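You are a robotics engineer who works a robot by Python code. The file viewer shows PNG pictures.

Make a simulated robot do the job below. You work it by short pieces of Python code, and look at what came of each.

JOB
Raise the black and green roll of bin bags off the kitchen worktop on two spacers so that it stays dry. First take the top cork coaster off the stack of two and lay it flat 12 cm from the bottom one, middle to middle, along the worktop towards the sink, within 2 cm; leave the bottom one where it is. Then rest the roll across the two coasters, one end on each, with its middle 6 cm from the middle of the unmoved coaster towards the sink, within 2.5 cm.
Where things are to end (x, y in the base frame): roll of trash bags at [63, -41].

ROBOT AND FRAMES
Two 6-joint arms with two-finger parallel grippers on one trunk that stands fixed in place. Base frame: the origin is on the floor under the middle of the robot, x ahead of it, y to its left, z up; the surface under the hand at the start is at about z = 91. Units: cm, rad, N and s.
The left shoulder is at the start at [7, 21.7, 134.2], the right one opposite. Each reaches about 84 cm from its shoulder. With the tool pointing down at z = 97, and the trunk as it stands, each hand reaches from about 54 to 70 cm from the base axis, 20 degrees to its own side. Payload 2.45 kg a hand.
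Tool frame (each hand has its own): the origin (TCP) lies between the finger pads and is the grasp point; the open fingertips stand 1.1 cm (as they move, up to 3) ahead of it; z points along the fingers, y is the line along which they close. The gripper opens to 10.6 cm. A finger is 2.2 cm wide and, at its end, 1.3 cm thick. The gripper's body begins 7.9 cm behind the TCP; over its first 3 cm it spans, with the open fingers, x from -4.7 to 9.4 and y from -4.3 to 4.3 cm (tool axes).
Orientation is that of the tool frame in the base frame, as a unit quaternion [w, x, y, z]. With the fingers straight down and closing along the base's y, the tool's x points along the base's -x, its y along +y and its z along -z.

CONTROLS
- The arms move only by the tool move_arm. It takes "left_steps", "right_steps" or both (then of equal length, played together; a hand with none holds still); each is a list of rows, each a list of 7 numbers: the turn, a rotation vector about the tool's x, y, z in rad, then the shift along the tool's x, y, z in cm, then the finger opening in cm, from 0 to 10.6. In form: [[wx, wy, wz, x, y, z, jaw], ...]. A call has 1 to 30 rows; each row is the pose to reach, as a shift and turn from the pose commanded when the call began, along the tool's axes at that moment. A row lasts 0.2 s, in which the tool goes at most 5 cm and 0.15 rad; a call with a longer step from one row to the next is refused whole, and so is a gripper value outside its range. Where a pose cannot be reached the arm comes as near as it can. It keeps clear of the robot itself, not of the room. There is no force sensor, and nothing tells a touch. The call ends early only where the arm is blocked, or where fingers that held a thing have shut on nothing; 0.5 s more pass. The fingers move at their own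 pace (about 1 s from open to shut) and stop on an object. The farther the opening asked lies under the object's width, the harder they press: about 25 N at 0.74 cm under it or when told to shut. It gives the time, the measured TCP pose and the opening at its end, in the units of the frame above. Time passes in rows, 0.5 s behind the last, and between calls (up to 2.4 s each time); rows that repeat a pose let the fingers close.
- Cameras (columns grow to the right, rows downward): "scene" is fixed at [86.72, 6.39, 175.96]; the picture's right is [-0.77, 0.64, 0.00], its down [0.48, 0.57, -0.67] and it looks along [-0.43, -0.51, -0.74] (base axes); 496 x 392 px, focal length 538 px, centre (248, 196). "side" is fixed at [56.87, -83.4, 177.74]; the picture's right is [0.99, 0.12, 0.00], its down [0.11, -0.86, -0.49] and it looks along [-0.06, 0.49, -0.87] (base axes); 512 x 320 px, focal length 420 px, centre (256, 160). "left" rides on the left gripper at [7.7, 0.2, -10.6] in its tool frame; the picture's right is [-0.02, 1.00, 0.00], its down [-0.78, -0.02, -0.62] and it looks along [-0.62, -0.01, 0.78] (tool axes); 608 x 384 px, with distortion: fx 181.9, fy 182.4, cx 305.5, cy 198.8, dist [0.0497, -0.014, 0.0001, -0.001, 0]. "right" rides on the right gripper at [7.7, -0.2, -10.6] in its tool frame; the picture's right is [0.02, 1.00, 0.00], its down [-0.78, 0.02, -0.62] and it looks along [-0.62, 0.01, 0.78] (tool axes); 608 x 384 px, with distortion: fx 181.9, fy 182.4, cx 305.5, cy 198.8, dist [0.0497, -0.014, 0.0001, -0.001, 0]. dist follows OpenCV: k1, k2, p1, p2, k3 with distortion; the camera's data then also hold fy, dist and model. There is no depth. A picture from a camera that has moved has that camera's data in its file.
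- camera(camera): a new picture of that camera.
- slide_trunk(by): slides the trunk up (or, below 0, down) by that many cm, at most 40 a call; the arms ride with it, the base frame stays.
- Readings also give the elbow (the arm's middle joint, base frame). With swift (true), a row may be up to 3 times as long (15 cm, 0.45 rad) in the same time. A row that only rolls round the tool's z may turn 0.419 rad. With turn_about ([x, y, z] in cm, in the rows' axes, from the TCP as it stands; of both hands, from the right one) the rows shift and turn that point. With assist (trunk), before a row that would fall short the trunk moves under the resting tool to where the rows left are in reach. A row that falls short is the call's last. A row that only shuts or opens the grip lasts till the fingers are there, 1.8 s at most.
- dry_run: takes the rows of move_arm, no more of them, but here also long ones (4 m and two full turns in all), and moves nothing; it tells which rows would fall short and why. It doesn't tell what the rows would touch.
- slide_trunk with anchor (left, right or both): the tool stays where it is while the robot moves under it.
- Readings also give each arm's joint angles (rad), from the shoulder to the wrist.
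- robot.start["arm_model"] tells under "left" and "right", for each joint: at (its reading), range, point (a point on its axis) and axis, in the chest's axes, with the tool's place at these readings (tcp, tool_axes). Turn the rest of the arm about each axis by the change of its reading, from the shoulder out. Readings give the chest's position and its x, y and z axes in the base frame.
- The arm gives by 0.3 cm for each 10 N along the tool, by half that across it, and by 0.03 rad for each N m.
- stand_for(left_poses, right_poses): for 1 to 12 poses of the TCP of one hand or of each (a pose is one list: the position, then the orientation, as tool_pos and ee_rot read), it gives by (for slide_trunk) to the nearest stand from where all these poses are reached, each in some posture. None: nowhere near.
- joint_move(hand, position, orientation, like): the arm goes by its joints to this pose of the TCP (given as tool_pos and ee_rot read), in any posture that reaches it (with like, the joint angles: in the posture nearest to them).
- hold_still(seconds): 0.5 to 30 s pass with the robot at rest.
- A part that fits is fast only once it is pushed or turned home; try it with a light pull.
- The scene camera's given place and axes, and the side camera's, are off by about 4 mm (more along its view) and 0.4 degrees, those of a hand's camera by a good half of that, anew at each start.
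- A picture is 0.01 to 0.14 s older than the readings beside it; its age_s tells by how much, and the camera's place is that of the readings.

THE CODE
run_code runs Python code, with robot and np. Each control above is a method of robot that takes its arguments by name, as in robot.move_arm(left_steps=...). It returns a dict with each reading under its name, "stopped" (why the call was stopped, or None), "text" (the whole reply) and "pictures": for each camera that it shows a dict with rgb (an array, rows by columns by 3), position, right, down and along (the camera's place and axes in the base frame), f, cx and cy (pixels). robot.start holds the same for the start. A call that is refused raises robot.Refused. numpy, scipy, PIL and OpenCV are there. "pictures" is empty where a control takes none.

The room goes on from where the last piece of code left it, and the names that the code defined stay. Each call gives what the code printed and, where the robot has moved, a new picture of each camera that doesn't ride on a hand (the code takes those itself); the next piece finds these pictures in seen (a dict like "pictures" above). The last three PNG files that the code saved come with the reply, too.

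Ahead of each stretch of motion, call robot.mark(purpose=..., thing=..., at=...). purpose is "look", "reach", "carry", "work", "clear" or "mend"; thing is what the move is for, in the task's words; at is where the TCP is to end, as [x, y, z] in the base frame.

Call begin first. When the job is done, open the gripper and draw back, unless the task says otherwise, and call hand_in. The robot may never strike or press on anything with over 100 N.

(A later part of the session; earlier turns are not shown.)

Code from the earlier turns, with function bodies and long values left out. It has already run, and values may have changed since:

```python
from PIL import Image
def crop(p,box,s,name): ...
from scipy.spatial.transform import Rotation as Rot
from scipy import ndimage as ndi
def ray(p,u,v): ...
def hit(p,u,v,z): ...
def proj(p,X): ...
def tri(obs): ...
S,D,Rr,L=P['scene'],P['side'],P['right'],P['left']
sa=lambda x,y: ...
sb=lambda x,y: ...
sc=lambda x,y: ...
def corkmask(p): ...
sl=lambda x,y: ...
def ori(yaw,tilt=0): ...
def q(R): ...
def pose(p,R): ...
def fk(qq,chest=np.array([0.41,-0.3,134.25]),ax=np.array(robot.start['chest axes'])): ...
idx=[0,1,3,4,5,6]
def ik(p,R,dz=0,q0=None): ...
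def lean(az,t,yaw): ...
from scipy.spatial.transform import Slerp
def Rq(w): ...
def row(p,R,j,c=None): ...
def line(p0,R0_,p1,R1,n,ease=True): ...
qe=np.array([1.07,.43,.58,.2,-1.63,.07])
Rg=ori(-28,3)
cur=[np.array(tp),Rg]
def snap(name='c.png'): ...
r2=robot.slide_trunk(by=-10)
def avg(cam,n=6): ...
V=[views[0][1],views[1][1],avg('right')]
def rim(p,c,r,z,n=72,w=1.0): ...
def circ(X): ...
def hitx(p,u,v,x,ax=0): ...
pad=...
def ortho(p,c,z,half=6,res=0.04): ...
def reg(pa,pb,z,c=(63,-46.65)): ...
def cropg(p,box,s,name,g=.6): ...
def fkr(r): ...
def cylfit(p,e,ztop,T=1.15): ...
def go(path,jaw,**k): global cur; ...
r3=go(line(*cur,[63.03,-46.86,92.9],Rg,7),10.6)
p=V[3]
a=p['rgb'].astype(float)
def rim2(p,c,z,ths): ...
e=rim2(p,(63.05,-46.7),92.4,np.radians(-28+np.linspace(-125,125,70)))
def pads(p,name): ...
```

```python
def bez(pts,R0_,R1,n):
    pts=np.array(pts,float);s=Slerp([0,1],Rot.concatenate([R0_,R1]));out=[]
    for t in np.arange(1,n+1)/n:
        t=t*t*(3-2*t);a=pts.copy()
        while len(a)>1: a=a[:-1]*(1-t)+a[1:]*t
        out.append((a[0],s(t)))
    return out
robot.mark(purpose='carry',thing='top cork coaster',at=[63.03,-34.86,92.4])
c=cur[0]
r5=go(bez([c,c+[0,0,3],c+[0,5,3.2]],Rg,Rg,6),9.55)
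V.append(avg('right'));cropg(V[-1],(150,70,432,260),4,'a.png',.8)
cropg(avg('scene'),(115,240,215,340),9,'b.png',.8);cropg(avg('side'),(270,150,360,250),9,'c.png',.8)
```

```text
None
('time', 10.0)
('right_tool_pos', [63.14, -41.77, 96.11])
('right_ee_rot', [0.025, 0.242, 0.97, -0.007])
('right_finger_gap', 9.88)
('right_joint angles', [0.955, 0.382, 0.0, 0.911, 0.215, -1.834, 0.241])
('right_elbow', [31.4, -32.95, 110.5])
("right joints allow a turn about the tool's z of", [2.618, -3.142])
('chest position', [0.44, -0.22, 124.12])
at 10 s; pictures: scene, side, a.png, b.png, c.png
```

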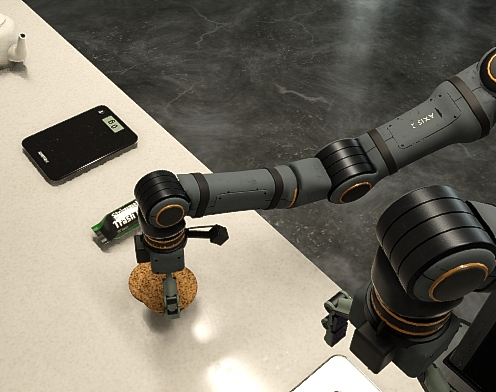

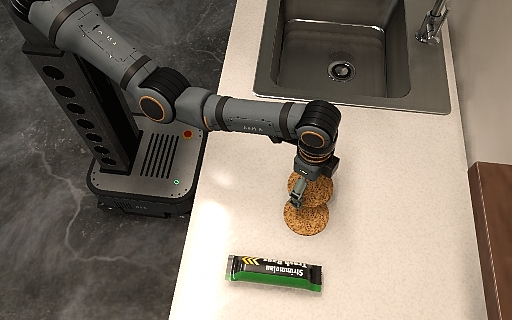

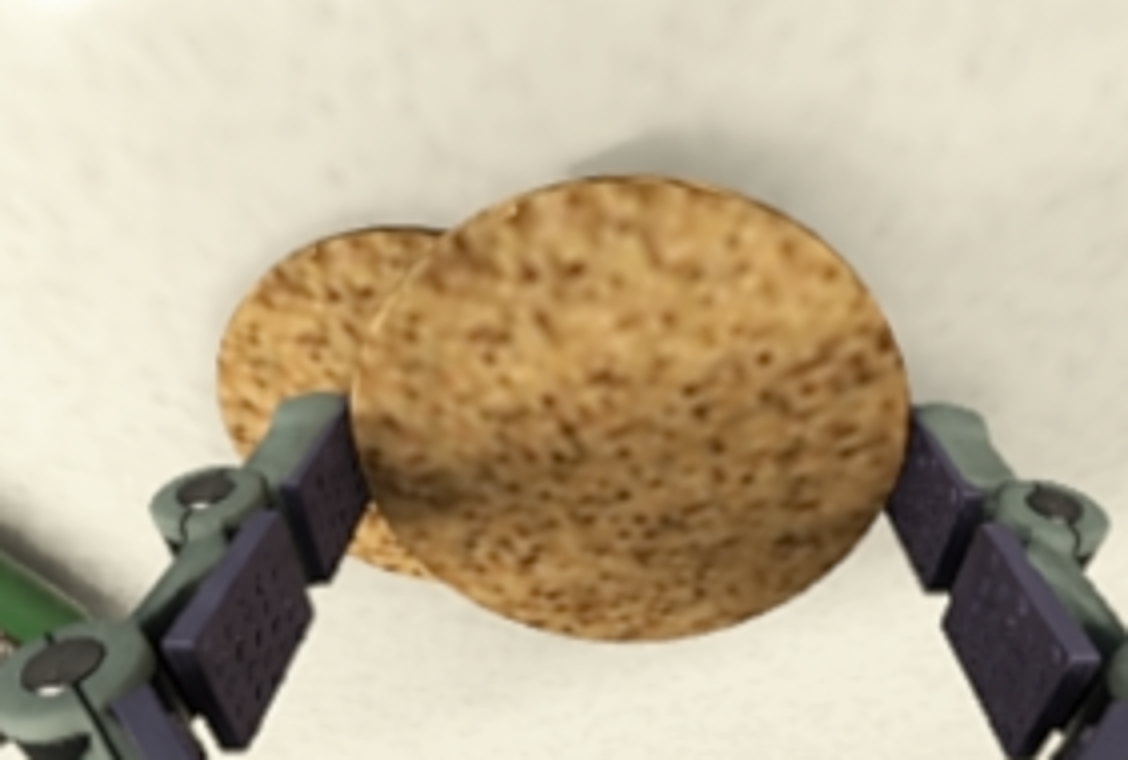

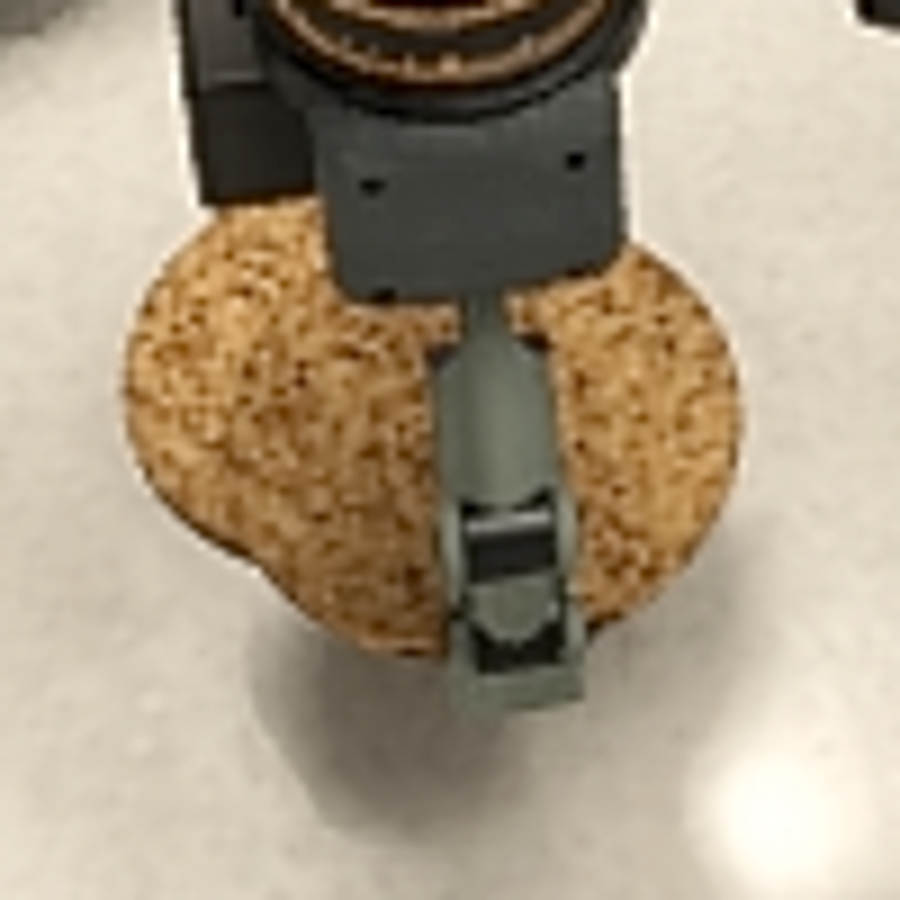

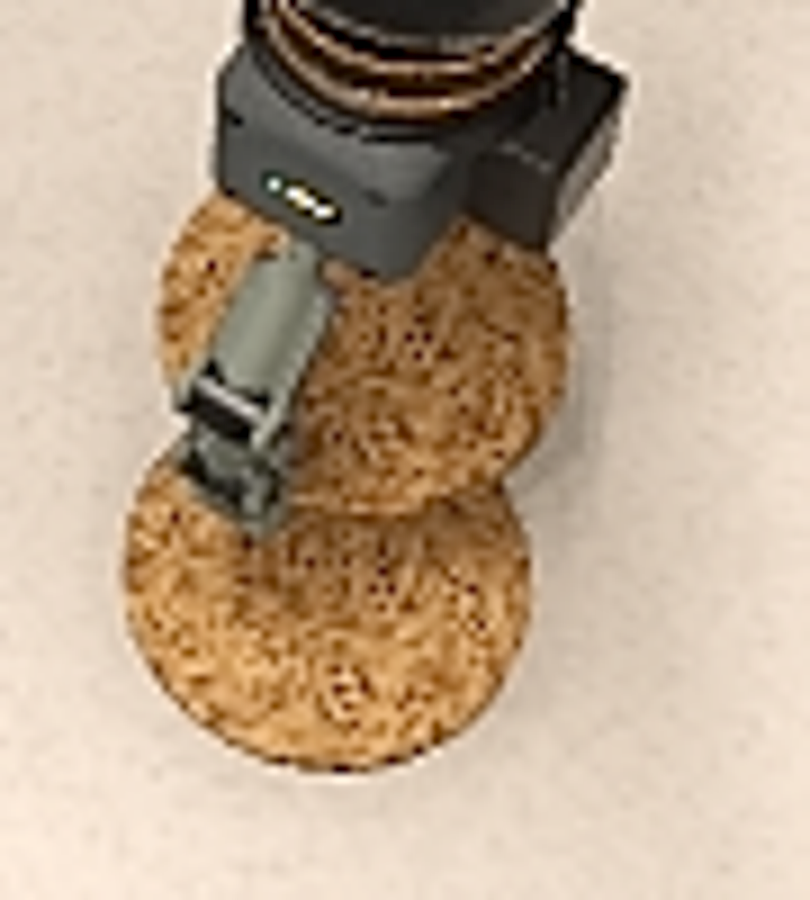

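```python
c=cur[0];t=np.array([62.98,-34.92,92.4])
r6=go(bez([c,t+[0,-.5,3.6],t+[0,0,2.2],t],Rg,Rg,8),9.55)
V.append(avg('right'));cropg(V[-1],(80,70,432,260),4,'a.png',.8)
h=lambda i,x,y:(V[i],x/2-.5,y/2-.5)
print(tri([h(0,439,274),h(1,242,127),h(2,63,161)]))
print(tri([h(0,486,274),h(1,300,78),h(2,131,87)]))
print(tri([h(0,511,407),h(1,511,336),h(2,480,418)]))
print('chevron tip',tri([h(1,310,153),h(2,149,200)]),tri([h(1,377,207),h(2,266,271)]),tri([h(1,346,223),h(2,225,299)]))
ims=[ortho(p,(58,-61.3),z,12,.05) for p,z in ((V[1],93),(V[2],93),(D,93),(S,93),(L,93),(V[0],93))]
Image.fromarray(np.vstack([np.hstack(ims[:3]),np.hstack(ims[3:])])).save('b.png')
```

```text
None
('time', 11.8)
('right_tool_pos', [62.83, -34.74, 92.55])
('right_ee_rot', [0.024, 0.243, 0.97, -0.005])
('right_finger_gap', 9.88)
('right_joint angles', [0.836, 0.262, 0.0, 1.044, 0.166, -1.841, 0.346])
('right_elbow', [30.26, -29.31, 106.84])
("right joints allow a turn about the tool's z of", [2.618, -3.316])
('chest position', [0.42, -0.18, 124.13])
(array([ 47.671, -63.484,  93.541]), [array([-0.6,  0.4]), array([1.5, 0.7]), array([-1.8, -2.6])])
(array([ 47.636, -58.564,  93.172]), [array([-0.6,  0.4]), array([1. , 0.7]), array([-1.1, -3.1])])
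(array([ 66.531, -58.493,  93.241]), [array([0.2, 0.3]), array([-0.,  1.]), array([-0.7, -1.7])])
chevron tip (array([ 50.632, -59.91 ,  95.513]), [array([1. , 1.5]), array([-2. , -2.1])]) (array([ 54.245, -58.862,  95.44 ]), [array([0.9, 1.1]), array([-1.6, -1.4])]) (array([ 54.18 , -60.905,  96.164]), [array([1.7, 1.9]), array([-3.1, -2.3])])
at 12 s; pictures: scene, side, a.png, b.png
```

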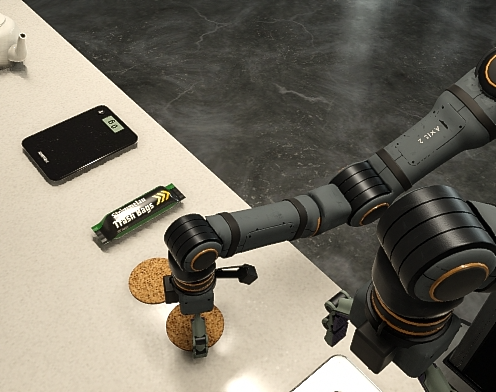

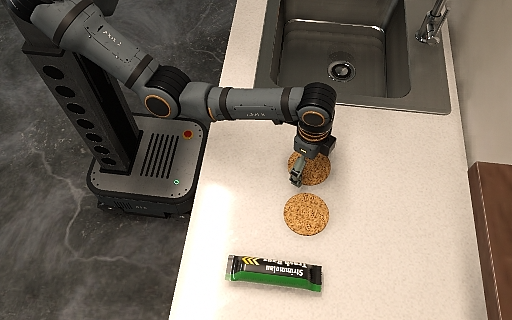

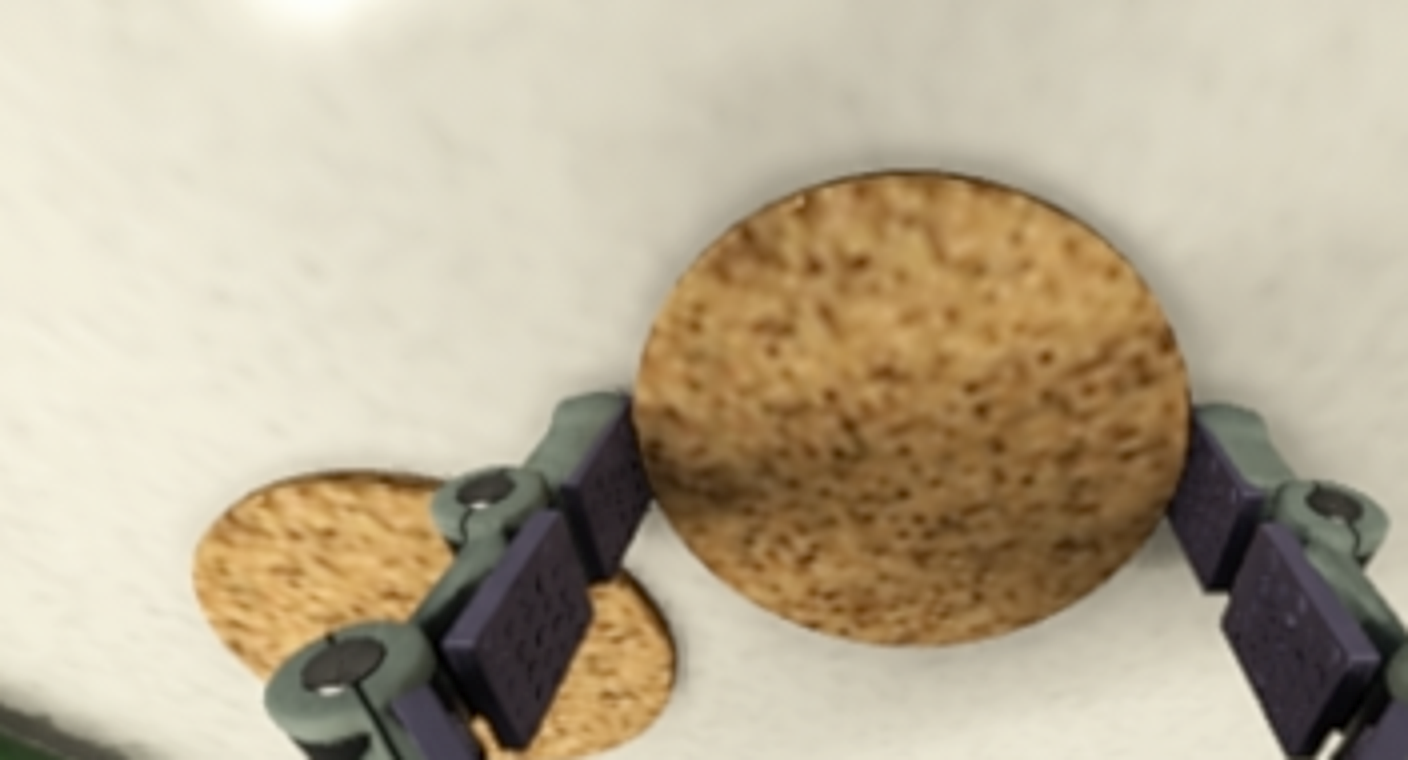

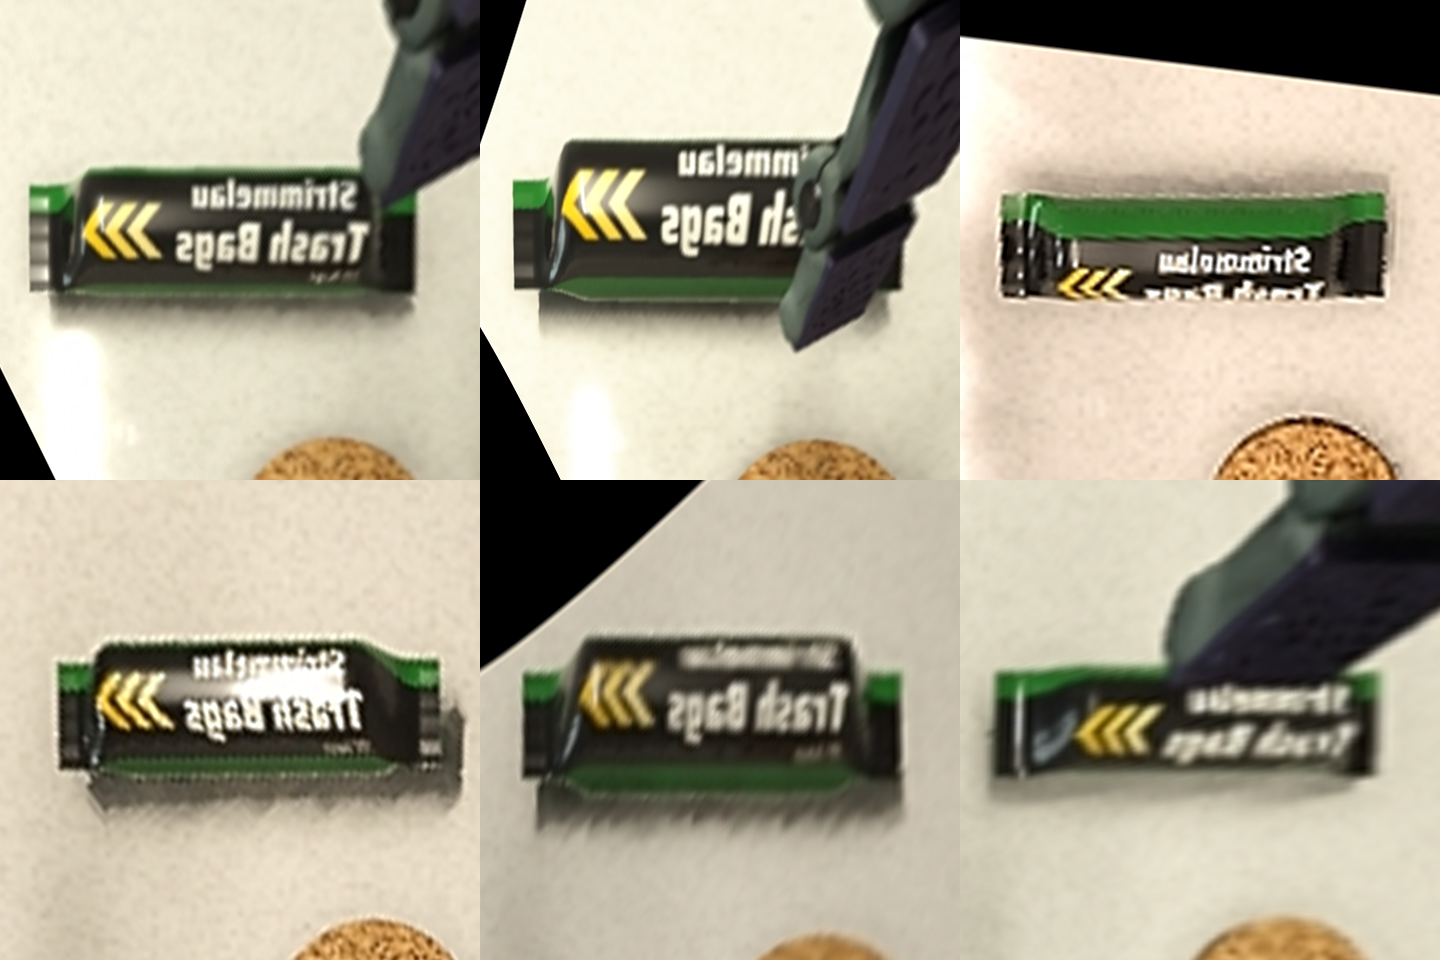

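```python
from scipy.interpolate import BSpline
def spline(pts,R0_,R1,n,r0=0.1,r1=0.8):
    pts=np.array(pts,float);k=3;m=len(pts);kn=np.r_[[0]*k,np.linspace(0,1,m-k+1),[1]*k]
    X=BSpline(kn,pts,k)(np.linspace(0,1,600));s=np.r_[0,np.cumsum(np.linalg.norm(np.diff(X,axis=0),axis=1))];s/=s[-1]
    sl_=Slerp([0,1],Rot.concatenate([R0_,R1]));out=[]
    for t in np.arange(1,n+1)/n:
        a=t*t*(3-2*t);b=np.clip((t-r0)/(r1-r0),0,1);b=.6*b*b*(3-2*b)+.4*b
        out.append((np.array([np.interp(a,s,X[:,i]) for i in range(3)]),sl_(min(b,1))))
    return out
Rroll=ori(0,14);g=np.array([57.0,-61.2,94.5])
c=cur[0]
path=spline([c,c+[0,0,4],[62,-39,99.5],[59.5,-50,101.3],[56.6,-61.2,102],g+[-.3,0,4],g],Rg,Rroll,20,.1,.75)
jaws=[float(np.interp(i,[5,13],[10.6,8.2])) for i in range(20)]
qq=qe
for (p_,R_),j in zip(path,jaws):
    qq,e_=ik(p_,R_,-10,qq);print(p_.round(1),round(j,1),qq.round(2),e_)
print(robot.dry_run(right_steps=[row(p_,R_,j) for (p_,R_),j in zip(path,jaws)])['text'])
```

```text
[ 63.  -34.9  92.7] 10.6 [ 0.86  0.26  1.    0.16 -1.82  0.34] 0.0
[ 63.  -35.   93.4] 10.6 [ 0.86  0.26  1.01  0.16 -1.84  0.34] 0.0
[ 62.9 -35.2  94.6] 10.6 [ 0.87  0.27  1.04  0.17 -1.86  0.32] 0.0
[ 62.8 -35.8  96.1] 10.6 [ 0.87  0.29  1.07  0.18 -1.89  0.29] 0.0
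[ 62.5 -37.   97.5] 10.6 [ 0.88  0.32  1.1   0.21 -1.91  0.24] 0.0
[ 62.1 -38.8  98.6] 10.6 [ 0.87  0.37  1.13  0.25 -1.92  0.19] 0.0
[ 61.5 -41.   99.4] 10.3 [ 0.87  0.42  1.14  0.3  -1.92  0.12] 0.0
[ 61.  -43.5 100.1] 10.0 [ 0.86  0.48  1.15  0.35 -1.9   0.06] 0.0
[ 60.4 -46.  100.6] 9.7 [ 0.86  0.55  1.14  0.41 -1.88 -0.02] 0.0
[ 59.8 -48.7 101. ] 9.4 [ 0.85  0.61  1.12  0.46 -1.85 -0.1 ] 0.0
[ 59.1 -51.3 101.3] 9.1 [ 0.86  0.67  1.08  0.51 -1.82 -0.18] 0.0
[ 58.5 -53.9 101.5] 8.8 [ 0.86  0.72  1.04  0.55 -1.79 -0.27] 0.0
[ 57.8 -56.4 101.5] 8.5 [ 0.88  0.76  0.98  0.58 -1.75 -0.36] 0.0
[ 57.3 -58.7 101.2] 8.2 [ 0.9   0.79  0.9   0.6  -1.71 -0.44] 0.0
[ 56.8 -60.5 100.1] 8.2 [ 0.92  0.81  0.82  0.6  -1.66 -0.51] 0.0
[ 56.8 -61.1  98.3] 8.2 [ 0.91  0.8   0.77  0.6  -1.61 -0.54] 0.0
[ 56.8 -61.2  96.7] 8.2 [ 0.9   0.79  0.74  0.6  -1.57 -0.55] 0.0
[ 56.9 -61.2  95.5] 8.2 [ 0.89  0.78  0.72  0.6  -1.54 -0.56] 0.0
[ 57.  -61.2  94.8] 8.2 [ 0.89  0.78  0.7   0.59 -1.52 -0.57] 0.0
[ 57.  -61.2  94.5] 8.2 [ 0.89  0.78  0.69  0.59 -1.52 -0.57] 0.0
every row is in reach
at 12 s; pictures: scene, side
```

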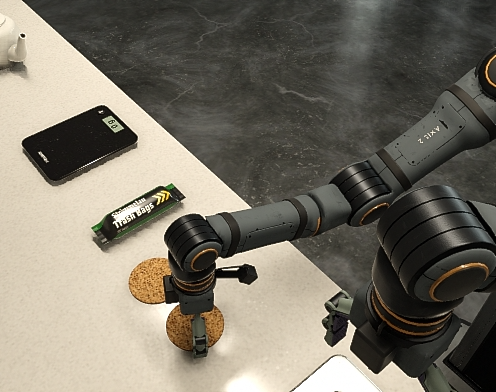

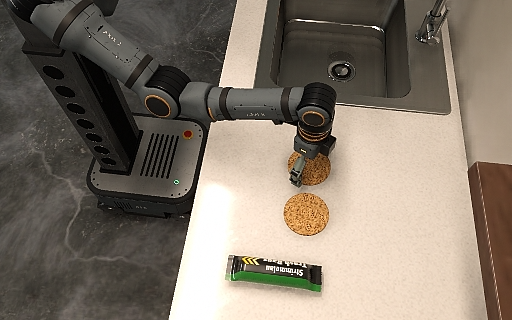

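```python
robot.mark(purpose='clear',thing='top cork coaster',at=[float(a) for a in cur[0]])
r7=go([tuple(cur)],10.6)
assert r7['right_finger_gap']>10.4
robot.mark(purpose='reach',thing='roll of bin bags',at=[float(a) for a in g])
r8=go(path,jaws)
V.append(avg('right'));crop(V[-1],(0,0,608,384),2,'a.png')
cropg(avg('scene'),(70,150,250,370),5,'b.png',.8);cropg(avg('side'),(200,140,360,320),6,'c.png',.8)
```

```text
None
('time', 13.3)
('right_tool_pos', [63.0, -34.96, 92.42])
('right_ee_rot', [0.023, 0.241, 0.97, -0.006])
('right_finger_gap', 10.6)
('right_joint angles', [0.841, 0.262, 0.0, 1.03, 0.166, -1.836, 0.342])
('right_elbow', [30.22, -29.51, 107.42])
("right joints allow a turn about the tool's z of", [2.618, -3.316])
('chest position', [0.43, -0.18, 124.12])
None
('time', 18.4)
('right_tool_pos', [56.94, -61.15, 94.59])
('right_ee_rot', [0.121, 0.001, 0.993, 0.001])
('right_finger_gap', 8.21)
('right_joint angles', [0.846, 0.792, 0.0, 0.764, 0.627, -1.543, -0.538])
('right_elbow', [24.57, -42.76, 112.61])
("right joints allow a turn about the tool's z of", [3.491, -2.443])
('chest position', [0.45, -0.29, 124.12])
at 18 s; pictures: scene, side, a.png, b.png, c.png
```

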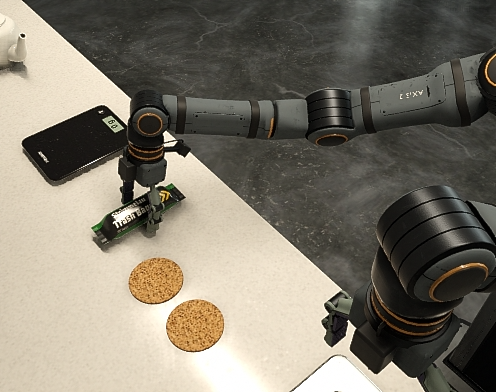

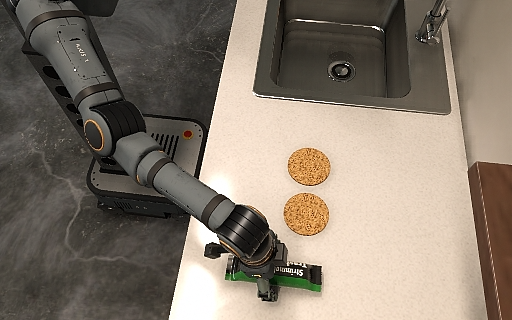

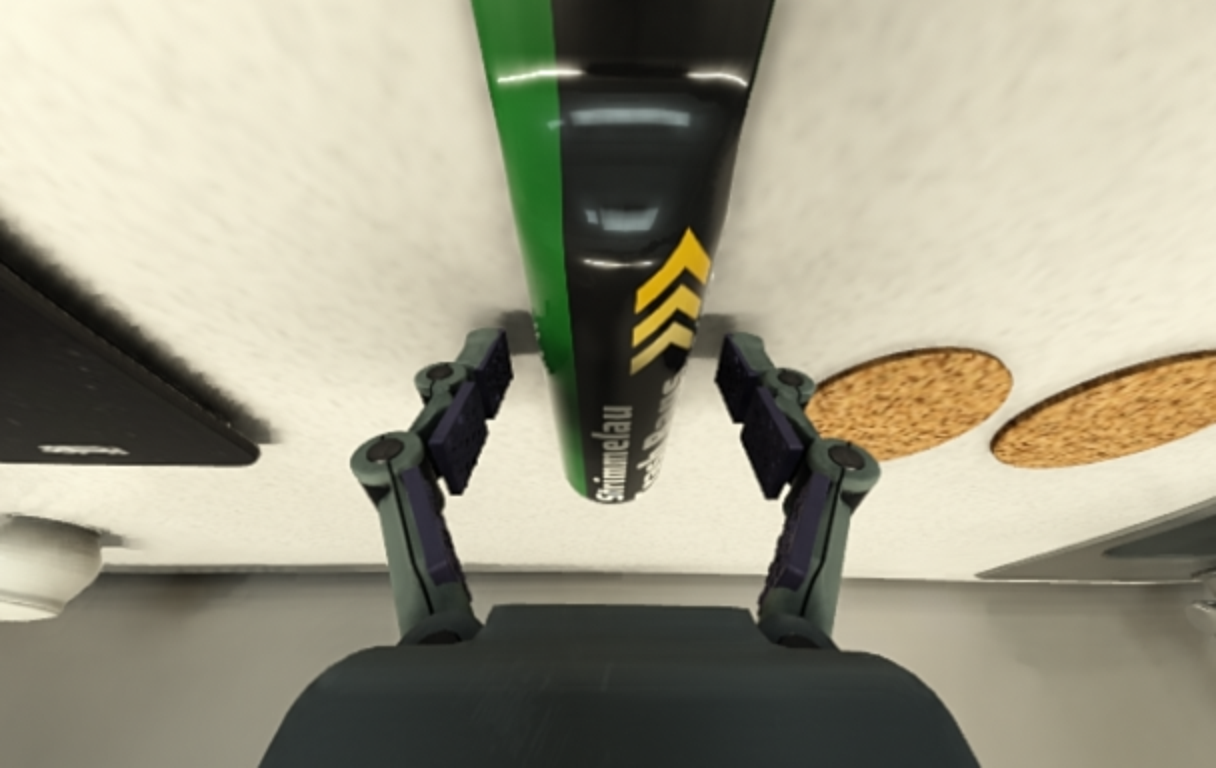

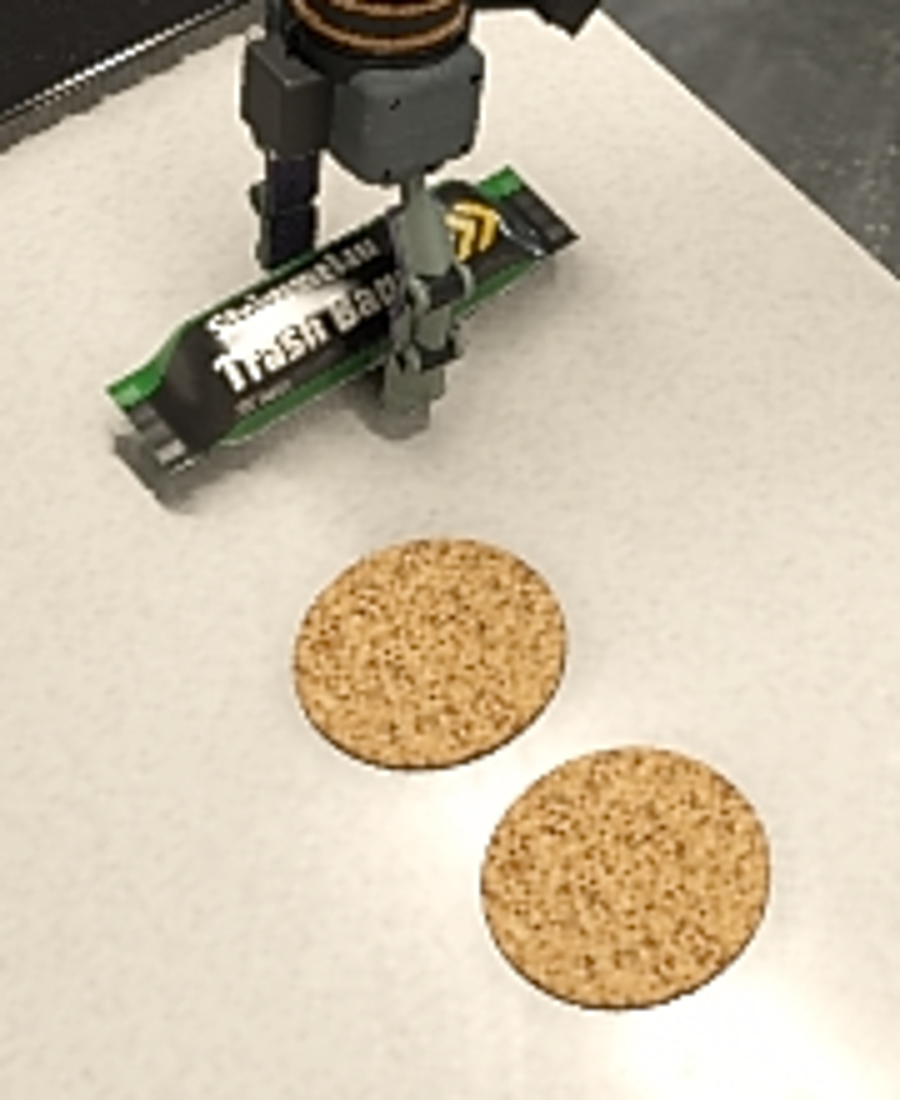

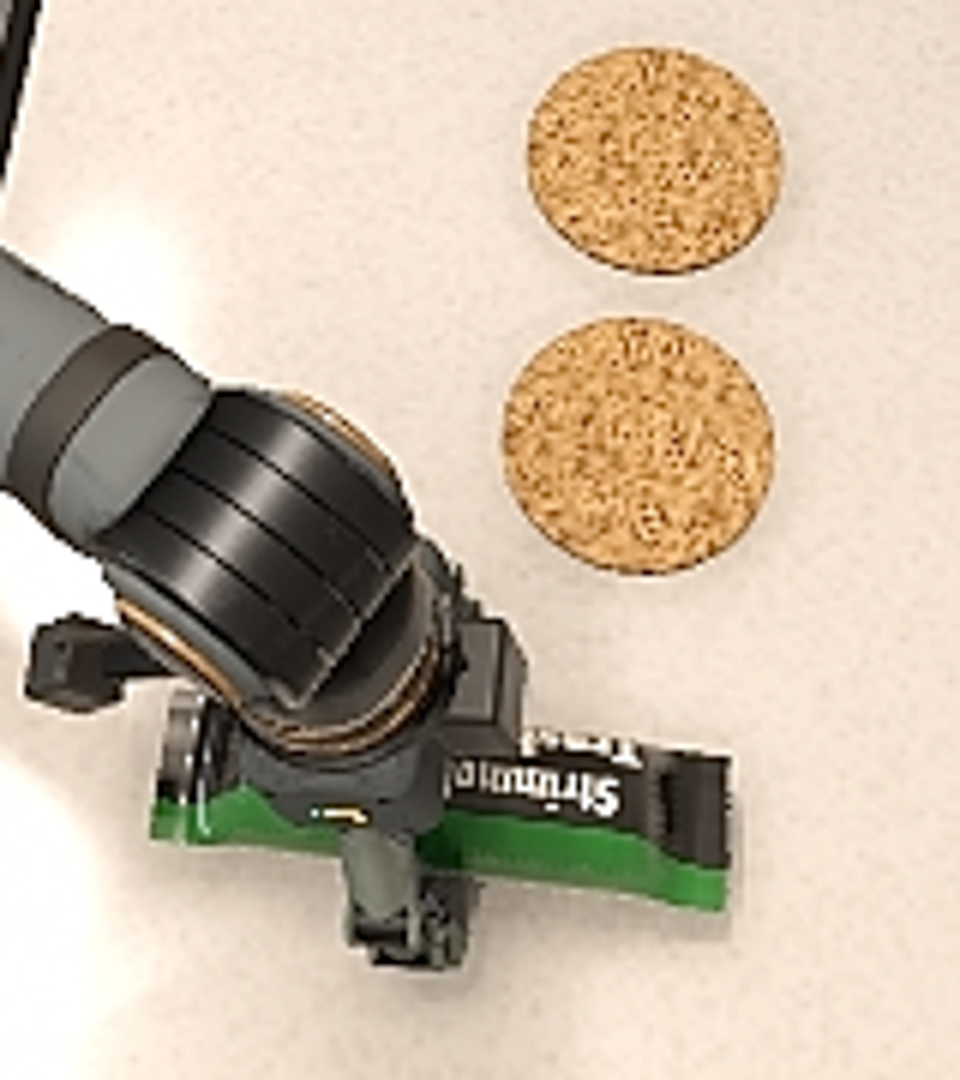

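```python
S2,D2=avg('scene'),avg('side')
for p,c in ((S2,(64.4,-46.9)),(S2,(64.4,-34.9)),(D2,(63.45,-46.8)),(D2,(63.45,-34.8))):
    print(cylfit(p,rim(p,c,5.05,91.4,w=1.1),91.6,.5))
r9=go([tuple(cur)],3.9)
V.append(avg('right'));cropg(V[-1],(150,0,460,330),3,'a.png',.7)
cropg(avg('scene'),(70,150,210,270),7,'b.png',.7)
```

```text
(array([ 64.433, -46.876,   4.999]), np.float64(0.038))
(array([ 64.297, -34.799,   4.988]), np.float64(0.03))
(array([ 63.447, -46.802,   5.02 ]), np.float64(0.036))
(array([ 63.319, -34.787,   5.008]), np.float64(0.039))
None
('time', 19.4)
('right_tool_pos', [56.92, -61.14, 94.63])
('right_ee_rot', [0.119, 0.001, 0.993, 0.002])
('right_finger_gap', 4.98)
('right_joint angles', [0.852, 0.791, 0.0, 0.759, 0.623, -1.546, -0.541])
('right_elbow', [25.0, -42.63, 112.82])
("right joints allow a turn about the tool's z of", [3.491, -2.443])
('chest position', [0.45, -0.29, 124.12])
at 19 s; pictures: scene, side, a.png, b.png
```

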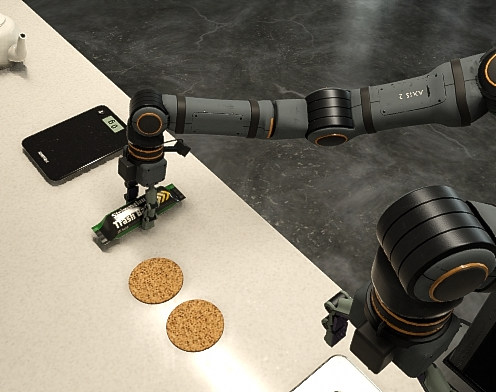

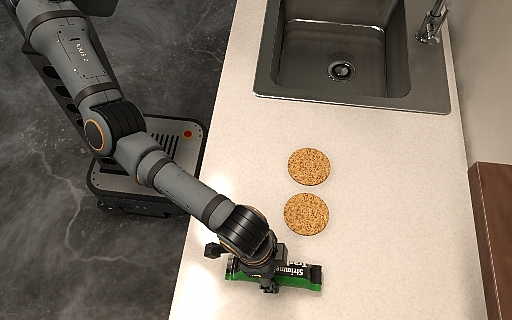

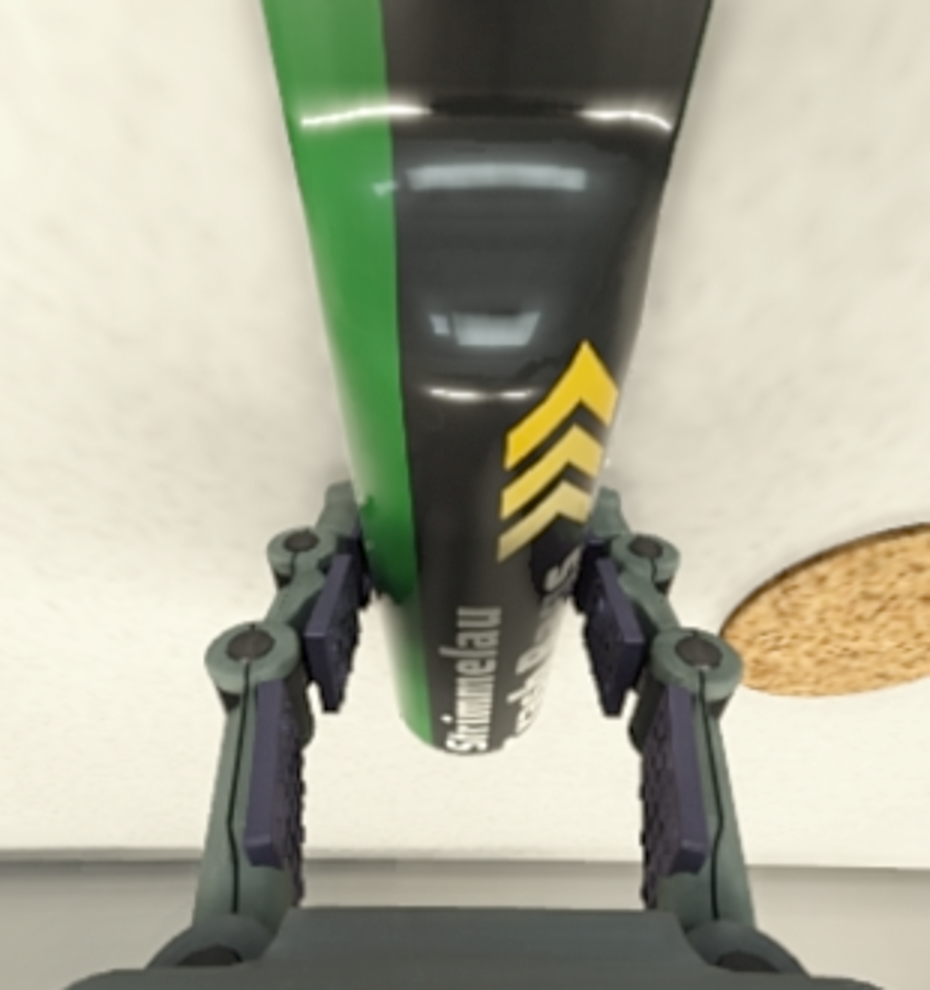

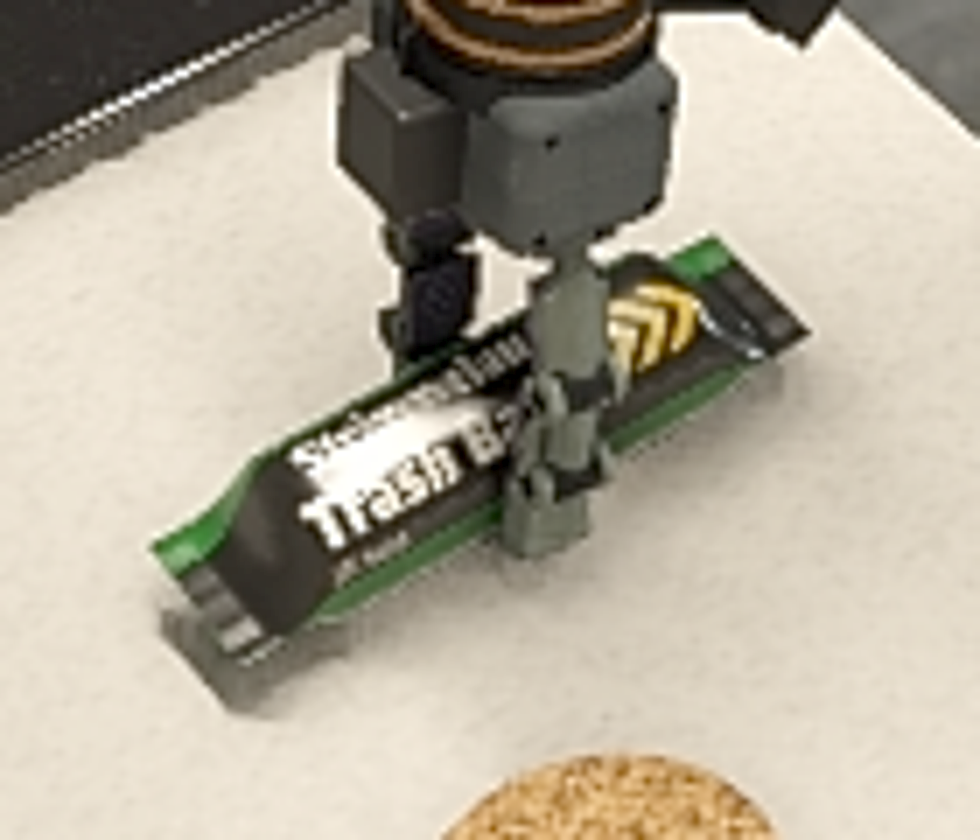

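```python
t=np.array([63.0,-40.55,95.0]);Rp=ori(-89.6,14);c=cur[0]
path=spline([c,c+[0,0,3.5],c+[1,2.5,5],t+[-1,-3,4.5],t+[0,0,3.5],t],Rroll,Rp,21,.1,.82)
robot.mark(purpose='carry',thing='roll of bin bags',at=[float(a) for a in t])
r10=go(path,3.9)
V.append(avg('right'));crop(V[-1],(0,0,608,384),2,'a.png')
S3,D3=avg('scene'),avg('side')
cropg(S3,(110,230,250,370),7,'b.png',.7);cropg(D3,(255,135,365,250),8,'c.png',.7)
```

```text
None
('time', 23.9)
('right_tool_pos', [62.93, -40.53, 95.23])
('right_ee_rot', [0.086, 0.7, 0.703, -0.087])
('right_finger_gap', 4.98)
('right_joint angles', [0.913, 0.267, 0.0, 0.969, -0.08, -1.843, 1.332])
('right_elbow', [31.41, -29.46, 109.09])
("right joints allow a turn about the tool's z of", [1.571, -4.189])
('chest position', [0.41, -0.18, 124.07])
at 24 s; pictures: scene, side, a.png, b.png, c.png
```

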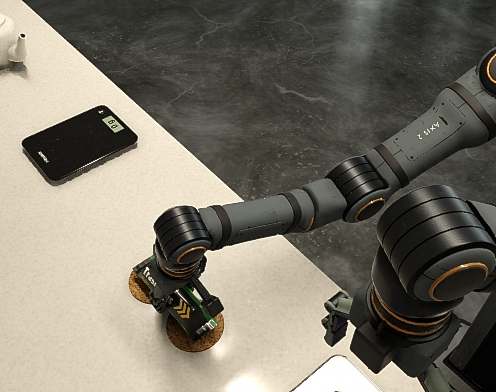

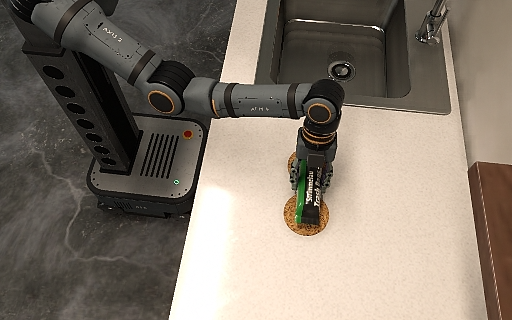

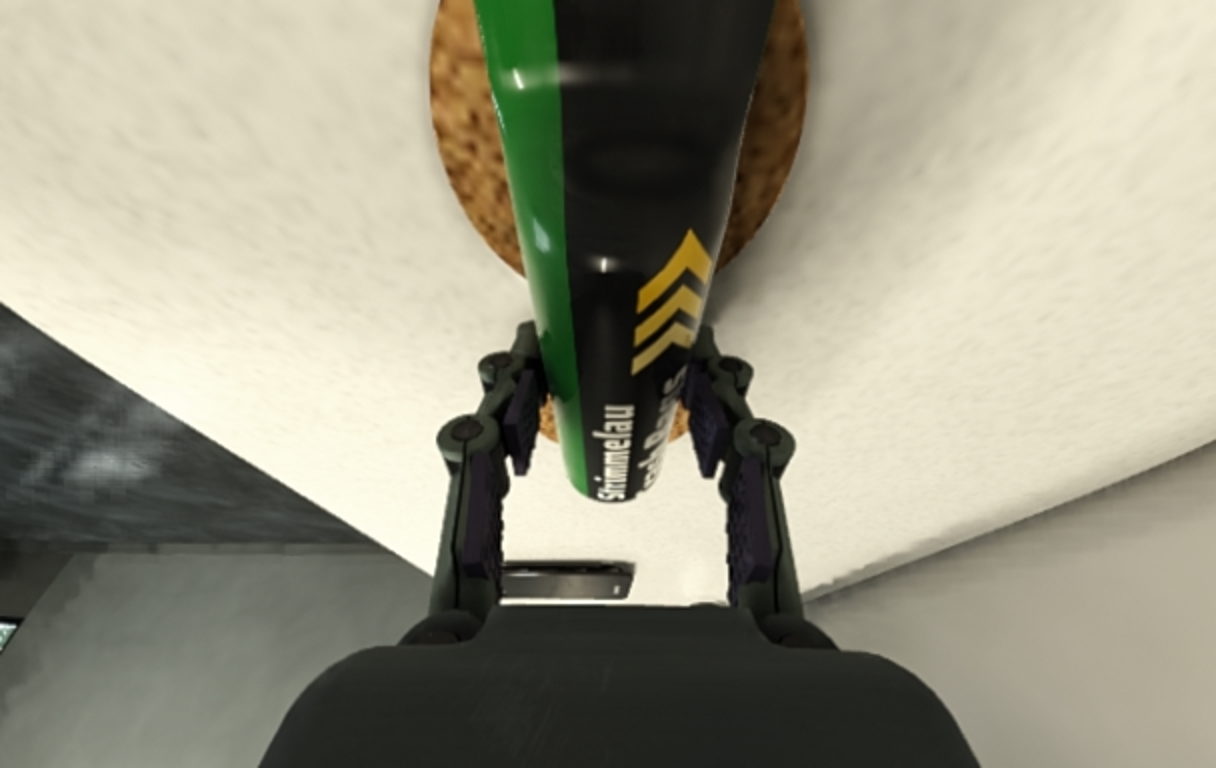

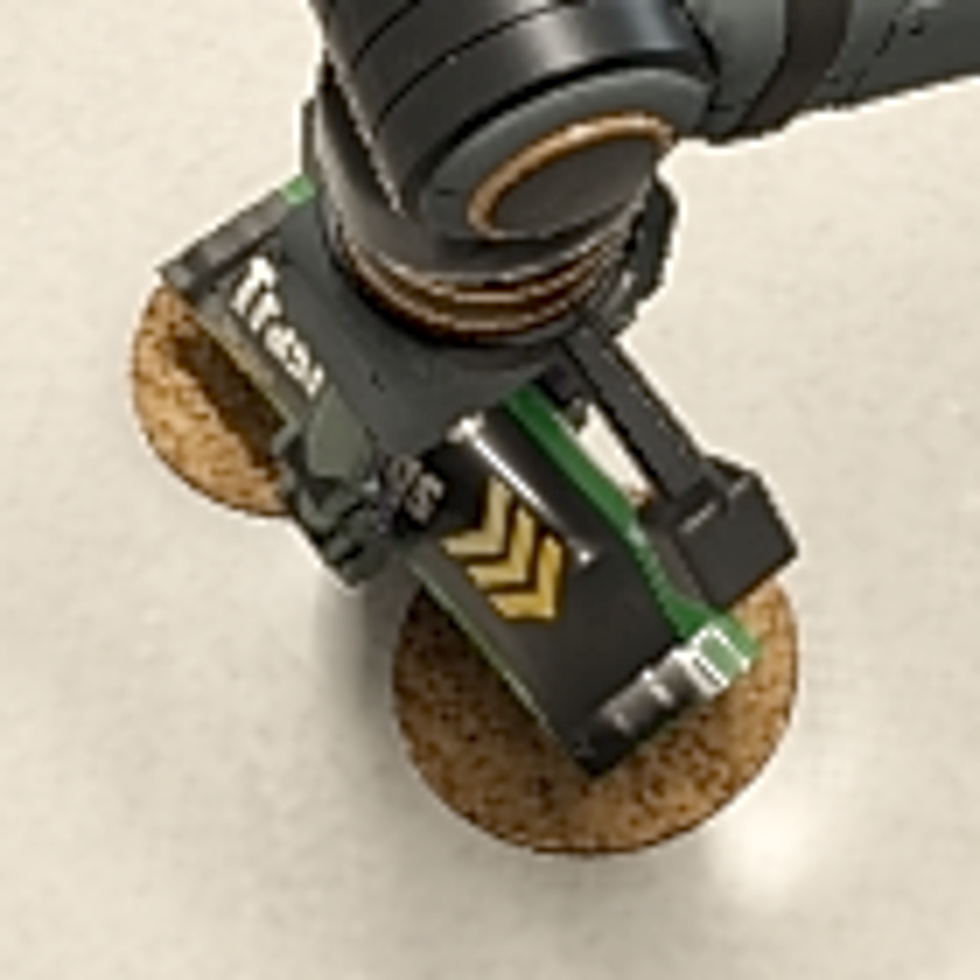

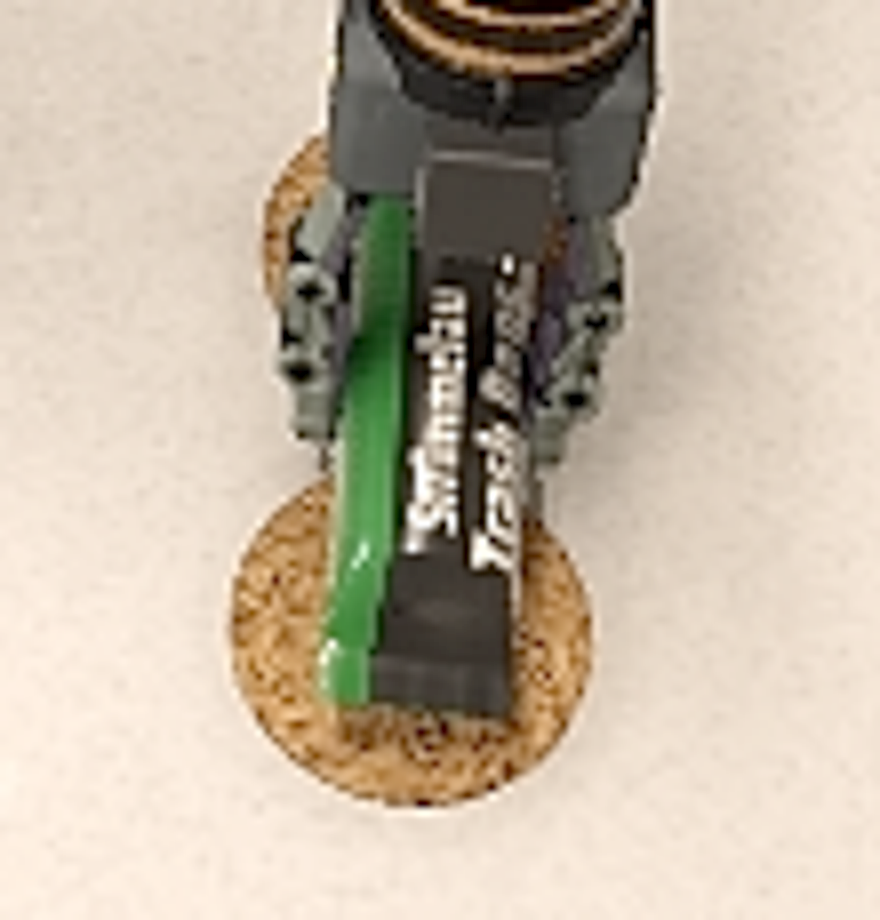

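```python
for x,y in ((322,700),(507,718)): print(hit(D3,255+x/8-.5,135+y/8-.5,93.6))
for x,y in ((160,268),(592,778),(762,648)): print(hit(S3,110+x/7-.5,230+y/7-.5,93.6))
c=cur[0];Rb=Rot.from_euler('y',-20,degrees=True)*Rp;b=np.array([60,-39,109.5])
back=spline([c,c+[0,.6,4],c+[0,1.2,9],b],Rp,Rb,11,.35,1)
qq=np.array(r10['right_joint angles'])[idx]
for p_,R_ in back:
    qq,e_=ik(p_,R_,-10,qq);print(p_.round(1),qq.round(2),e_)
print(robot.dry_run(right_steps=[row(p_,R_,8.5) for p_,R_ in back])['text'])
```

```text
[ 61.069 -49.987  93.6  ]
[ 65.974 -49.894  93.6  ]
[ 66.853 -50.412  93.6  ]
[ 66.724 -31.402  93.6  ]
[ 61.541 -31.519  93.6  ]
[ 63.  -40.5  95.3] [ 0.93  0.27  0.93 -0.08 -1.82  1.33] 0.0
[ 63.  -40.4  96.3] [ 0.94  0.27  0.94 -0.09 -1.85  1.33] 0.0
[ 63.  -40.2  97.7] [ 0.96  0.26  0.96 -0.09 -1.88  1.32] 0.0
[ 62.9 -39.9  99.5] [ 0.97  0.26  0.99 -0.1  -1.92  1.31] 0.0
[ 62.7 -39.7 101.4] [ 0.96  0.27  1.07 -0.08 -1.96  1.32] 0.0
[ 62.3 -39.5 103.4] [ 0.94  0.28  1.18 -0.06 -2.    1.33] 0.0
[ 61.8 -39.3 105.4] [ 0.91  0.3   1.28 -0.03 -2.01  1.35] 0.44
[ 61.2 -39.2 107. ] [ 0.88  0.33  1.38  0.02 -2.01  1.37] 0.93
[ 60.6 -39.1 108.3] [ 0.84  0.35  1.47  0.06 -2.01  1.4 ] 1.11
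[ 60.2 -39.  109.2] [ 0.81  0.38  1.55  0.1  -2.01  1.43] 1.02
[ 60.  -39.  109.5] [ 0.8   0.39  1.59  0.13 -2.01  1.45] 0.74
right hand would fall short: row 7, 8, 9, 10, 11 (row 7: joint 5 at its end (1 is at the shoulder); short by 1.5 cm and 0.035 rad; the last pose is in reach with the trunk moved by 5.0 cm; with assist the robot looks for a place from which the rows are in reach)
at 24 s; pictures: scene, side
```

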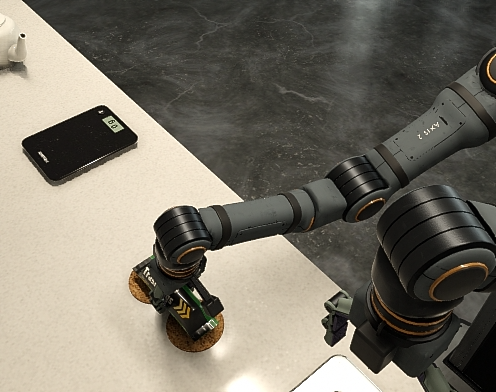

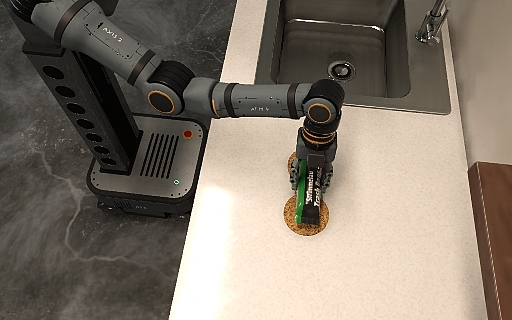

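```python
robot.mark(purpose='clear',thing='roll of bin bags',at=[63.0,-40.55,112.0])
r11=go([tuple(cur)],9.5)
assert r11['right_finger_gap']>9
r12=robot.slide_trunk(by=17);print(r12['text'])
V.append(avg('right'));crop(V[-1],(0,0,608,384),2,'a.png')
S4,D4=avg('scene'),avg('side')
cropg(S4,(110,230,250,370),7,'b.png',.7);cropg(D4,(255,135,365,250),8,'c.png',.7)
```

```text
None
('time', 24.9)
('right_tool_pos', [62.9, -40.37, 94.93])
('right_ee_rot', [0.085, 0.7, 0.703, -0.087])
('right_finger_gap', 9.56)
('right_joint angles', [0.909, 0.269, 0.0, 0.97, -0.077, -1.843, 1.333])
('right_elbow', [31.41, -29.79, 109.15])
("right joints allow a turn about the tool's z of", [1.571, -4.189])
('chest position', [0.44, -0.17, 124.06])
time: 27.5
left_tool_pos: [60.94, -3.28, 139.86]
left_ee_rot: [-0.003, -0.001, 1.0, 0.001]
left_finger_gap: 10.62
left_joint angles: [1.848, -0.41, 0.0, 0.161, 0.119, -1.986, 0.445]
left_elbow: [32.22, 9.84, 151.44]
right_tool_pos: [62.92, -40.48, 111.92]
right_ee_rot: [0.083, 0.7, 0.704, -0.085]
right_finger_gap: 9.53
right_joint angles: [0.906, 0.269, 0.0, 0.972, -0.075, -1.841, 1.333]
right_elbow: [31.47, -29.48, 125.63]
trunk travel left (down, up): [-88.4, 5.6]
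chest position: [0.58, -0.24, 141.31]
chest axes: [[1.0, 0.0, -0.0045], [0.0, 1.0, 0.0015], [0.0045, -0.0015, 1.0]]
at 28 s; pictures: scene, side, a.png, b.png, c.png
```

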